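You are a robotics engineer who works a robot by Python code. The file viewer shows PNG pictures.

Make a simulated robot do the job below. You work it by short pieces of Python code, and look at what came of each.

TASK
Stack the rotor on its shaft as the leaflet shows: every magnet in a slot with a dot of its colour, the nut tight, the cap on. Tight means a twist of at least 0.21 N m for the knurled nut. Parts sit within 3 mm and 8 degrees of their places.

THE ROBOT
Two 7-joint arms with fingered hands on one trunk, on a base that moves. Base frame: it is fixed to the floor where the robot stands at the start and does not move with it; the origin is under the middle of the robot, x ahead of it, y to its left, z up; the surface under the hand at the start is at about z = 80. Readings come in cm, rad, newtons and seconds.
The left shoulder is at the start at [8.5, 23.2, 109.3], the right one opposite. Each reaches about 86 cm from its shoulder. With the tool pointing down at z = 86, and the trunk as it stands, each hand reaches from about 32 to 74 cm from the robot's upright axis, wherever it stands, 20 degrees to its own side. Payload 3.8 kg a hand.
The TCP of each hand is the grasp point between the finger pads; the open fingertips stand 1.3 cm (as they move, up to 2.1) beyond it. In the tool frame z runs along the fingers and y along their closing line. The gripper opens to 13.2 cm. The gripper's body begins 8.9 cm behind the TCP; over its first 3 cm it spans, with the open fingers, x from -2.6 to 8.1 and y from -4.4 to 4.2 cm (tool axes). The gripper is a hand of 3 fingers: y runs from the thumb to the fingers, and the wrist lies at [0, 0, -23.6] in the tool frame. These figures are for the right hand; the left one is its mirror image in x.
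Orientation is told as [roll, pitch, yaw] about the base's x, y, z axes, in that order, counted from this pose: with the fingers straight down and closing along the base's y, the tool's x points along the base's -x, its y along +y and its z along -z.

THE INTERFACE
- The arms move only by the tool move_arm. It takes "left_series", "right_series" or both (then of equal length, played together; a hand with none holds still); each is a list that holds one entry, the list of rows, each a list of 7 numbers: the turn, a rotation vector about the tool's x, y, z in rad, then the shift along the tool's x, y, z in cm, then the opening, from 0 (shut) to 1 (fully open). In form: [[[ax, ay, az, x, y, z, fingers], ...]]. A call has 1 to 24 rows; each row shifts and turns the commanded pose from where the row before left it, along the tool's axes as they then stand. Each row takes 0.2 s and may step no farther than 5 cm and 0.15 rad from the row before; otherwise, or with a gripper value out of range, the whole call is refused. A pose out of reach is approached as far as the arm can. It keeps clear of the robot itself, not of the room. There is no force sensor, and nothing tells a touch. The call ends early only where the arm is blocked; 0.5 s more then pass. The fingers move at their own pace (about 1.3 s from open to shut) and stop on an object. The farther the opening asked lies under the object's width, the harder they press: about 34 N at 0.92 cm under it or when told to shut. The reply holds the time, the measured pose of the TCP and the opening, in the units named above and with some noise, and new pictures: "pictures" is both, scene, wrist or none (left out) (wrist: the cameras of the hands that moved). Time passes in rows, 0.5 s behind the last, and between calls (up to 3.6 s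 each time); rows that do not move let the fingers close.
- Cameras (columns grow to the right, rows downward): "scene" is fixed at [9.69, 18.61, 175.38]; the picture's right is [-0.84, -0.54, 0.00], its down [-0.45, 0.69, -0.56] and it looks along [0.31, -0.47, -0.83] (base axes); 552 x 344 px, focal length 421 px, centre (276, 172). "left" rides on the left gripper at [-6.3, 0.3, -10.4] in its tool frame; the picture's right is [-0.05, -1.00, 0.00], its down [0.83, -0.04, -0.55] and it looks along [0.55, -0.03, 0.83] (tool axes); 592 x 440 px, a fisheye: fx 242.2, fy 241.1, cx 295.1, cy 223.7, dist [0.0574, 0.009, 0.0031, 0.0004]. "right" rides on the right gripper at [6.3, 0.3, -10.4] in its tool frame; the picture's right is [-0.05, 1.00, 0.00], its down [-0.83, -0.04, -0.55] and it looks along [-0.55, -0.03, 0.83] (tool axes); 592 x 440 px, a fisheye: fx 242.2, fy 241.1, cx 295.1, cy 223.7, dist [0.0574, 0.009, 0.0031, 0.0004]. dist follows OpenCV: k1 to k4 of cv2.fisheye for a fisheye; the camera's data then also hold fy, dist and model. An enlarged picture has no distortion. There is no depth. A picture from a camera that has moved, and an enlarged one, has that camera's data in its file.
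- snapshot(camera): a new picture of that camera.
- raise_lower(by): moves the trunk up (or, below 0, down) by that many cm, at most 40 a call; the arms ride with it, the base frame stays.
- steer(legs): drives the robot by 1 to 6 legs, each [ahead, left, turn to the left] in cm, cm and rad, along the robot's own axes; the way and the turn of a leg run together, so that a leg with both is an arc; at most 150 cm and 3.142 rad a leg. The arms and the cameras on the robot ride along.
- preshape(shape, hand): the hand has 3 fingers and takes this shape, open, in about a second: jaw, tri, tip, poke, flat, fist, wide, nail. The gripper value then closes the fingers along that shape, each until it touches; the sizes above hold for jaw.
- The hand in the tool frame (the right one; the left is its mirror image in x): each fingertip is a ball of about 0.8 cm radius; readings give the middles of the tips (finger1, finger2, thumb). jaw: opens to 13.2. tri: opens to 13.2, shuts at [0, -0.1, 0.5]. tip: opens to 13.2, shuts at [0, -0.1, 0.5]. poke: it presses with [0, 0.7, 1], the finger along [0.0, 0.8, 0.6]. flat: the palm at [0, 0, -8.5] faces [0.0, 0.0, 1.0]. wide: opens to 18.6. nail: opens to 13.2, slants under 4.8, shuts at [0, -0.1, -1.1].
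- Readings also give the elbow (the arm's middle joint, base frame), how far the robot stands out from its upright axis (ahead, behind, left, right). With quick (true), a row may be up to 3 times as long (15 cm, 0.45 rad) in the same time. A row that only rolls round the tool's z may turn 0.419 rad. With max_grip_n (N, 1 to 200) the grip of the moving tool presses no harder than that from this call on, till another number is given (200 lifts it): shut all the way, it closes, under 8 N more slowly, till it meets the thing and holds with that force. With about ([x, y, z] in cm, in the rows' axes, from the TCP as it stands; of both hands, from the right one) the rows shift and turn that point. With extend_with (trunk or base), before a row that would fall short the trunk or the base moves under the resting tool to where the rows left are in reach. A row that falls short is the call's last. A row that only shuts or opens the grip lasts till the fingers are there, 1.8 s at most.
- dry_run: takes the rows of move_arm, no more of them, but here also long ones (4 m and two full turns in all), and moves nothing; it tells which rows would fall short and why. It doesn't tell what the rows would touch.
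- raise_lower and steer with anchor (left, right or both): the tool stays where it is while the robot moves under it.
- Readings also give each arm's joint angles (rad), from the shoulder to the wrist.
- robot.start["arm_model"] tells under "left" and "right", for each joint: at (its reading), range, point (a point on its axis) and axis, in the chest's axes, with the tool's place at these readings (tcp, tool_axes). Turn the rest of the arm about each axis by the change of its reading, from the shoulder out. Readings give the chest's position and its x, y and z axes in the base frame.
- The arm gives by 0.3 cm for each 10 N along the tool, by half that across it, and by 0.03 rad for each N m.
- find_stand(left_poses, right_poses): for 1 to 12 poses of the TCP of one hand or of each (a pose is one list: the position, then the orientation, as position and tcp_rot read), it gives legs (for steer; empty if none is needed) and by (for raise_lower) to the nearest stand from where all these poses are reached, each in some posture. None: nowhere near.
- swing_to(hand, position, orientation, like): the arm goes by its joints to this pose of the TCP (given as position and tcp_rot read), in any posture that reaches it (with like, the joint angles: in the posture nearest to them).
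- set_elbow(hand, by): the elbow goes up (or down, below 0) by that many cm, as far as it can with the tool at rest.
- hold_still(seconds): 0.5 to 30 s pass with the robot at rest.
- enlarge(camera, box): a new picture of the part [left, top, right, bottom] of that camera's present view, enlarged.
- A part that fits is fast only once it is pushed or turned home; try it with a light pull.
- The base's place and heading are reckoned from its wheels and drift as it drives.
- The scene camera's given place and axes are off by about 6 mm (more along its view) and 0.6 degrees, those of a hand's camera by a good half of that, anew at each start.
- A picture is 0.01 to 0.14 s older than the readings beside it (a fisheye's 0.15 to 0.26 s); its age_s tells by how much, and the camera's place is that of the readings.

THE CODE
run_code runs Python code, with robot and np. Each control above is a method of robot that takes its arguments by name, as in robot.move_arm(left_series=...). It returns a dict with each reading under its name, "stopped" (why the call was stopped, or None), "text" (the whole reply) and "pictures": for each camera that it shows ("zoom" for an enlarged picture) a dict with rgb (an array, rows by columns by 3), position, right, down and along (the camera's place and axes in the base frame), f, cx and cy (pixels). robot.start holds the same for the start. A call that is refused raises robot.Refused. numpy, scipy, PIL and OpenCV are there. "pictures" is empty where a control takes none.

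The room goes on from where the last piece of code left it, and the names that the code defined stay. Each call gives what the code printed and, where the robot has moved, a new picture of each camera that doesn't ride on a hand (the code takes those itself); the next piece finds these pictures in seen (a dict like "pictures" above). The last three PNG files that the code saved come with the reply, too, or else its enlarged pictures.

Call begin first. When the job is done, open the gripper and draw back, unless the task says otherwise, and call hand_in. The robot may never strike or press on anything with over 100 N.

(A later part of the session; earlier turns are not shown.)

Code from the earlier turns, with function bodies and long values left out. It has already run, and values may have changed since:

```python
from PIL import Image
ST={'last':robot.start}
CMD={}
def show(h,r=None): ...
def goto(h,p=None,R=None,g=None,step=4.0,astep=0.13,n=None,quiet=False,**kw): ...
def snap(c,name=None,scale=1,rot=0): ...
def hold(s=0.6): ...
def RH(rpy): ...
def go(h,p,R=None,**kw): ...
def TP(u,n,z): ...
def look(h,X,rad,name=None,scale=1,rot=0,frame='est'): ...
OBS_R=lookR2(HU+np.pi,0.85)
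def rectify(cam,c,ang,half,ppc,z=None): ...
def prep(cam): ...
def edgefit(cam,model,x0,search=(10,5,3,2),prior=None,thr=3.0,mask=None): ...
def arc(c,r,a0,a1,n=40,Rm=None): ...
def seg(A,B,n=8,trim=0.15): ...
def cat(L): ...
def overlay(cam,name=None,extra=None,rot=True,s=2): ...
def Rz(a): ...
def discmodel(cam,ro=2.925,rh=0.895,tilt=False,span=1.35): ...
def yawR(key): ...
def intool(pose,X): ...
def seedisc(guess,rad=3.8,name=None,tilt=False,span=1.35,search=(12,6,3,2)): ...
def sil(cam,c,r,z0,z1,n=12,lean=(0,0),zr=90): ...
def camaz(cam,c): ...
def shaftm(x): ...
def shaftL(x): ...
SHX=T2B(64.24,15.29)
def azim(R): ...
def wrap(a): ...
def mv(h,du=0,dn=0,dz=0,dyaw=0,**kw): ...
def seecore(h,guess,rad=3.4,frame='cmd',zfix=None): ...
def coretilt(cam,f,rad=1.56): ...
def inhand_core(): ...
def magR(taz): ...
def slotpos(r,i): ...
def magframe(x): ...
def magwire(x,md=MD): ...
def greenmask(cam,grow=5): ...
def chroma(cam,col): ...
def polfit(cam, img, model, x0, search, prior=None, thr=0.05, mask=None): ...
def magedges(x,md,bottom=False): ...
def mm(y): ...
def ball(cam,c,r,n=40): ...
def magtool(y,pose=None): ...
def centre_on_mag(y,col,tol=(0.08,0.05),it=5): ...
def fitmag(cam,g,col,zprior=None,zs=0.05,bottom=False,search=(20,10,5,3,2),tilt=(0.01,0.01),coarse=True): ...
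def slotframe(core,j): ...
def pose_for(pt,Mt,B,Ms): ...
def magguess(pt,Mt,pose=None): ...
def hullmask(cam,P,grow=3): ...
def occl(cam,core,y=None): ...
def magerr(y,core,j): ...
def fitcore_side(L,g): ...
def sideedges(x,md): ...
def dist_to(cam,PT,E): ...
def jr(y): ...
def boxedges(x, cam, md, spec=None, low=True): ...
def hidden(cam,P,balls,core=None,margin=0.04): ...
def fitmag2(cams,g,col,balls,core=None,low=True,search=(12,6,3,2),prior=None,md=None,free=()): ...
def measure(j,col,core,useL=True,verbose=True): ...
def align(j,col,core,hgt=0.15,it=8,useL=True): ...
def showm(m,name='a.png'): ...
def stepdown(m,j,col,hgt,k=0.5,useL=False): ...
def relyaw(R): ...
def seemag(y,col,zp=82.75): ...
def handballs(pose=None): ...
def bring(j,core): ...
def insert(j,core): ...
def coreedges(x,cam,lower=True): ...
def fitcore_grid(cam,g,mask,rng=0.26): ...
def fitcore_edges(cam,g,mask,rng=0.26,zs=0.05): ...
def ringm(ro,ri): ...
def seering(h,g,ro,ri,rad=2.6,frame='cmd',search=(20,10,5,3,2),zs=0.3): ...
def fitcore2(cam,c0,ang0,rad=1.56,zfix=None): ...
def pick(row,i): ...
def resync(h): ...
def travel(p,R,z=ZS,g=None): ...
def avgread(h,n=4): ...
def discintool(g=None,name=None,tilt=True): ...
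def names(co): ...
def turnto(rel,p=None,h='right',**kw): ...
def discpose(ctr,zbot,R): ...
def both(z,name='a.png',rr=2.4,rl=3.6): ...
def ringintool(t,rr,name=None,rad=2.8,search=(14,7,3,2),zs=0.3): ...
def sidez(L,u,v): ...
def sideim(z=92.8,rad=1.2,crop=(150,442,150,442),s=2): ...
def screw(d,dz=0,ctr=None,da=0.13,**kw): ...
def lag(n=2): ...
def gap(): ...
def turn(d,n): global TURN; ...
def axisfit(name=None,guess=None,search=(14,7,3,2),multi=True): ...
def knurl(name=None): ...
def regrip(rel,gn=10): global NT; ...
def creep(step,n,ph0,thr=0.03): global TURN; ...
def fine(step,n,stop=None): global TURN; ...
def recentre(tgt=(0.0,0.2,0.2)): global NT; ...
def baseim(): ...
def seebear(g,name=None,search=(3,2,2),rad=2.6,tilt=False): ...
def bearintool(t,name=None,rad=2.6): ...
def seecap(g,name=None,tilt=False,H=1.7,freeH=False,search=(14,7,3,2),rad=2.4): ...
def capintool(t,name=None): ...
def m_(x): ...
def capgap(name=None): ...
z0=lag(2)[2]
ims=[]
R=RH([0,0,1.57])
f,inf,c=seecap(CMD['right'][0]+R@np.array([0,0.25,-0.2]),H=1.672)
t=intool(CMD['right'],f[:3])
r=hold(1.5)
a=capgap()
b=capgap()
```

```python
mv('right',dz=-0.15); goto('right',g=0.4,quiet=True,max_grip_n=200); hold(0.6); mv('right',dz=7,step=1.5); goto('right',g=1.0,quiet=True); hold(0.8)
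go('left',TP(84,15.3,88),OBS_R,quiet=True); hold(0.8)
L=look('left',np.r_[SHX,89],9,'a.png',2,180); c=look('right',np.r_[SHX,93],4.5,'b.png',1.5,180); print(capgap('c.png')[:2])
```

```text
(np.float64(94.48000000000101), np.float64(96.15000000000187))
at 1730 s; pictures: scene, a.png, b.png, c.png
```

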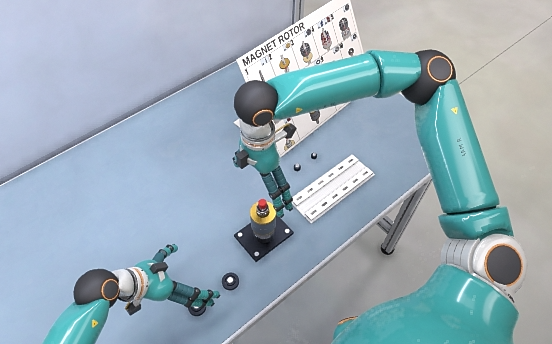

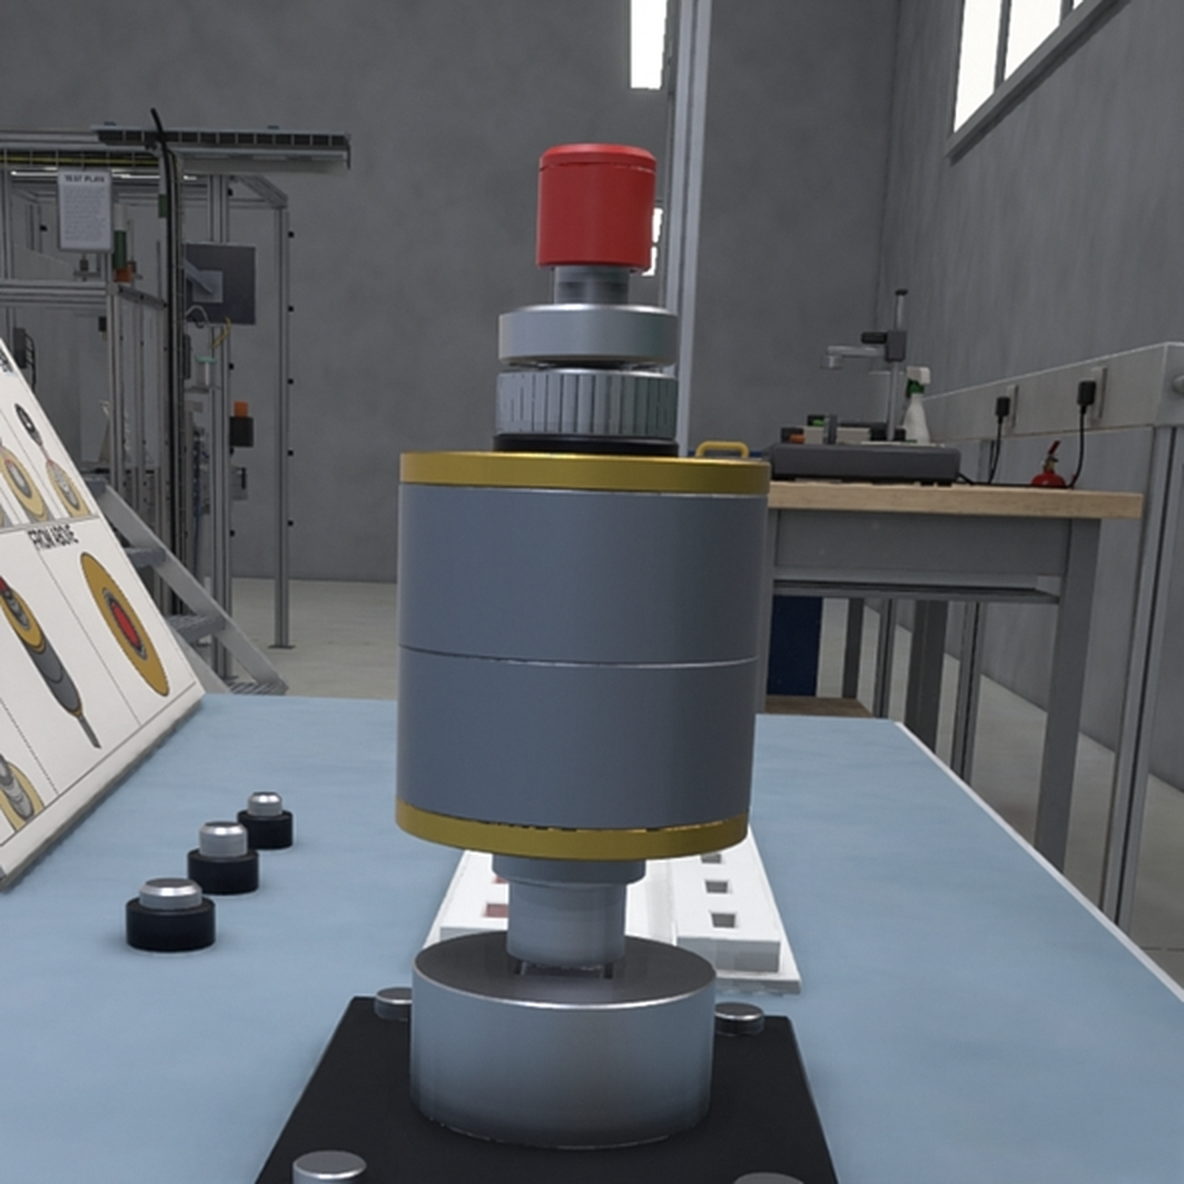

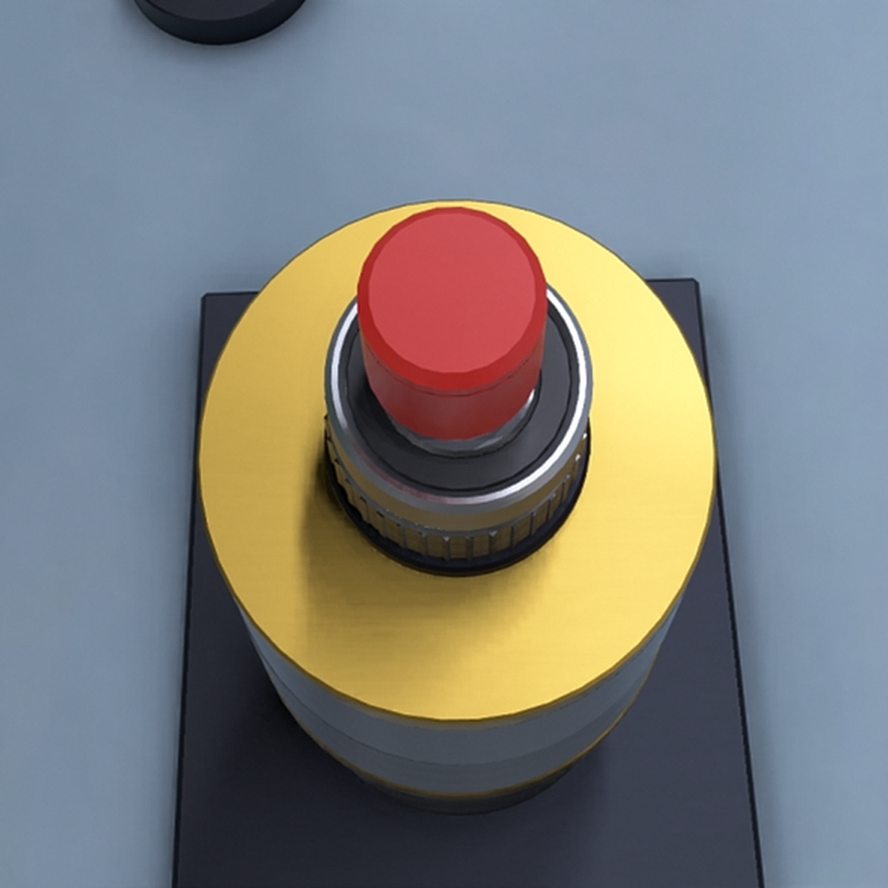

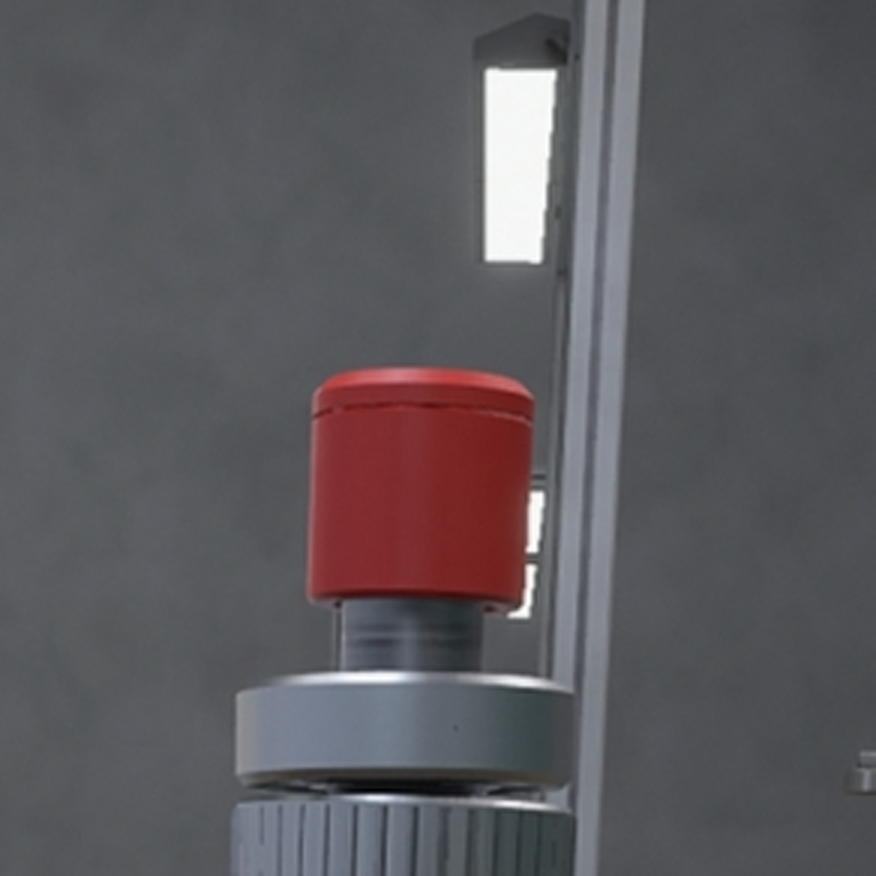

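```python
go('left',TP(100,10,100),OBS_R,quiet=True)
go('right',TP(42,6,104),RH([0,0,1.0]),quiet=True); hold(3)
s=snap('scene','s.png',2); show('right'); show('left')
L=look('left',np.r_[SHX,89],9,'a.png',1.5,180)
```

```text
right t 1736.2 pos [22.25, -39.09, 103.92] rot [0.003, -0.002, 0.698] w 13.19 stop None
left t 1736.2 pos [43.52, 15.13, 100.0] rot [0.003, 0.716, 1.265] w 13.05 stop None
at 1736 s; pictures: scene, s.png, a.png
```

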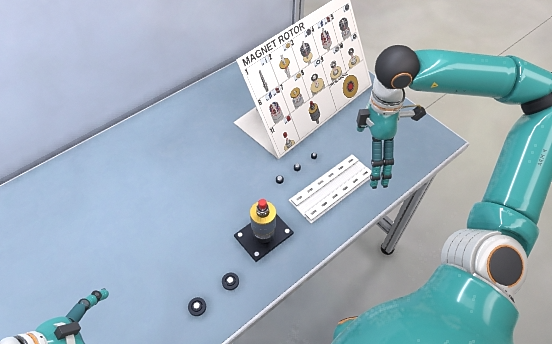

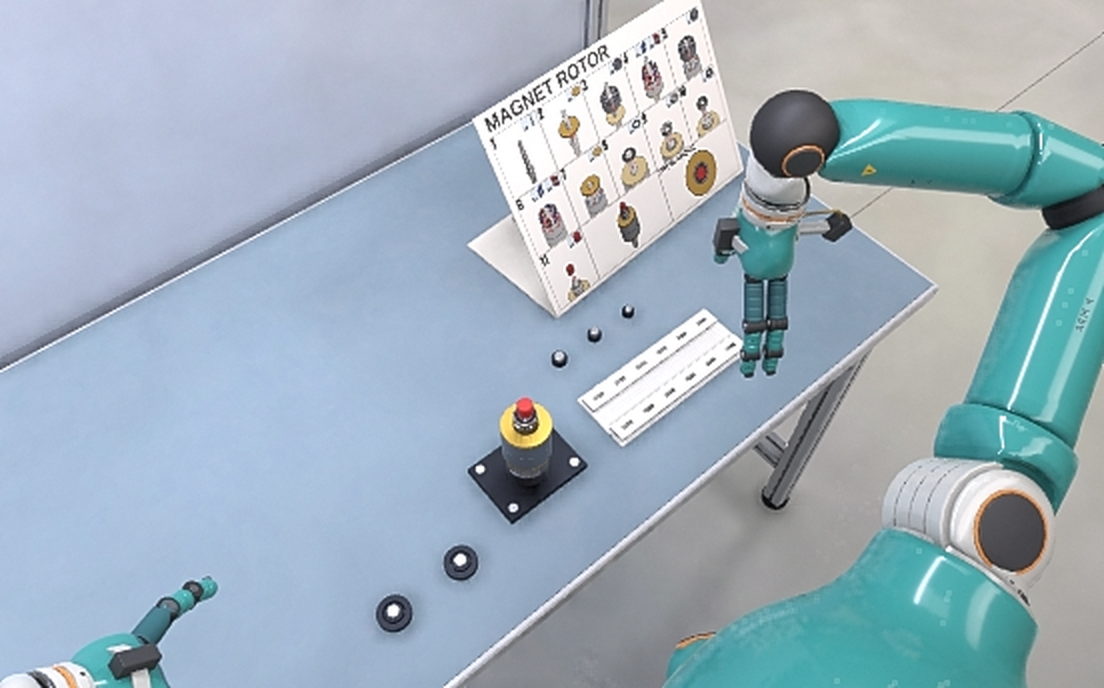

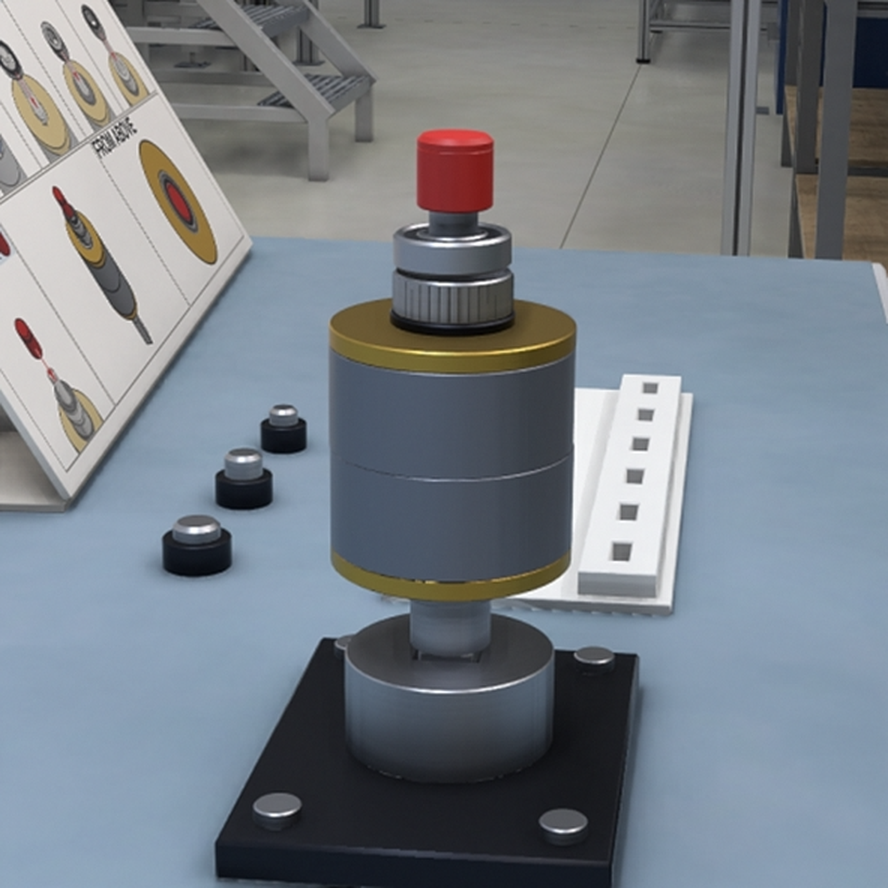

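Request:
hand_in()

```text
Handed in.
```

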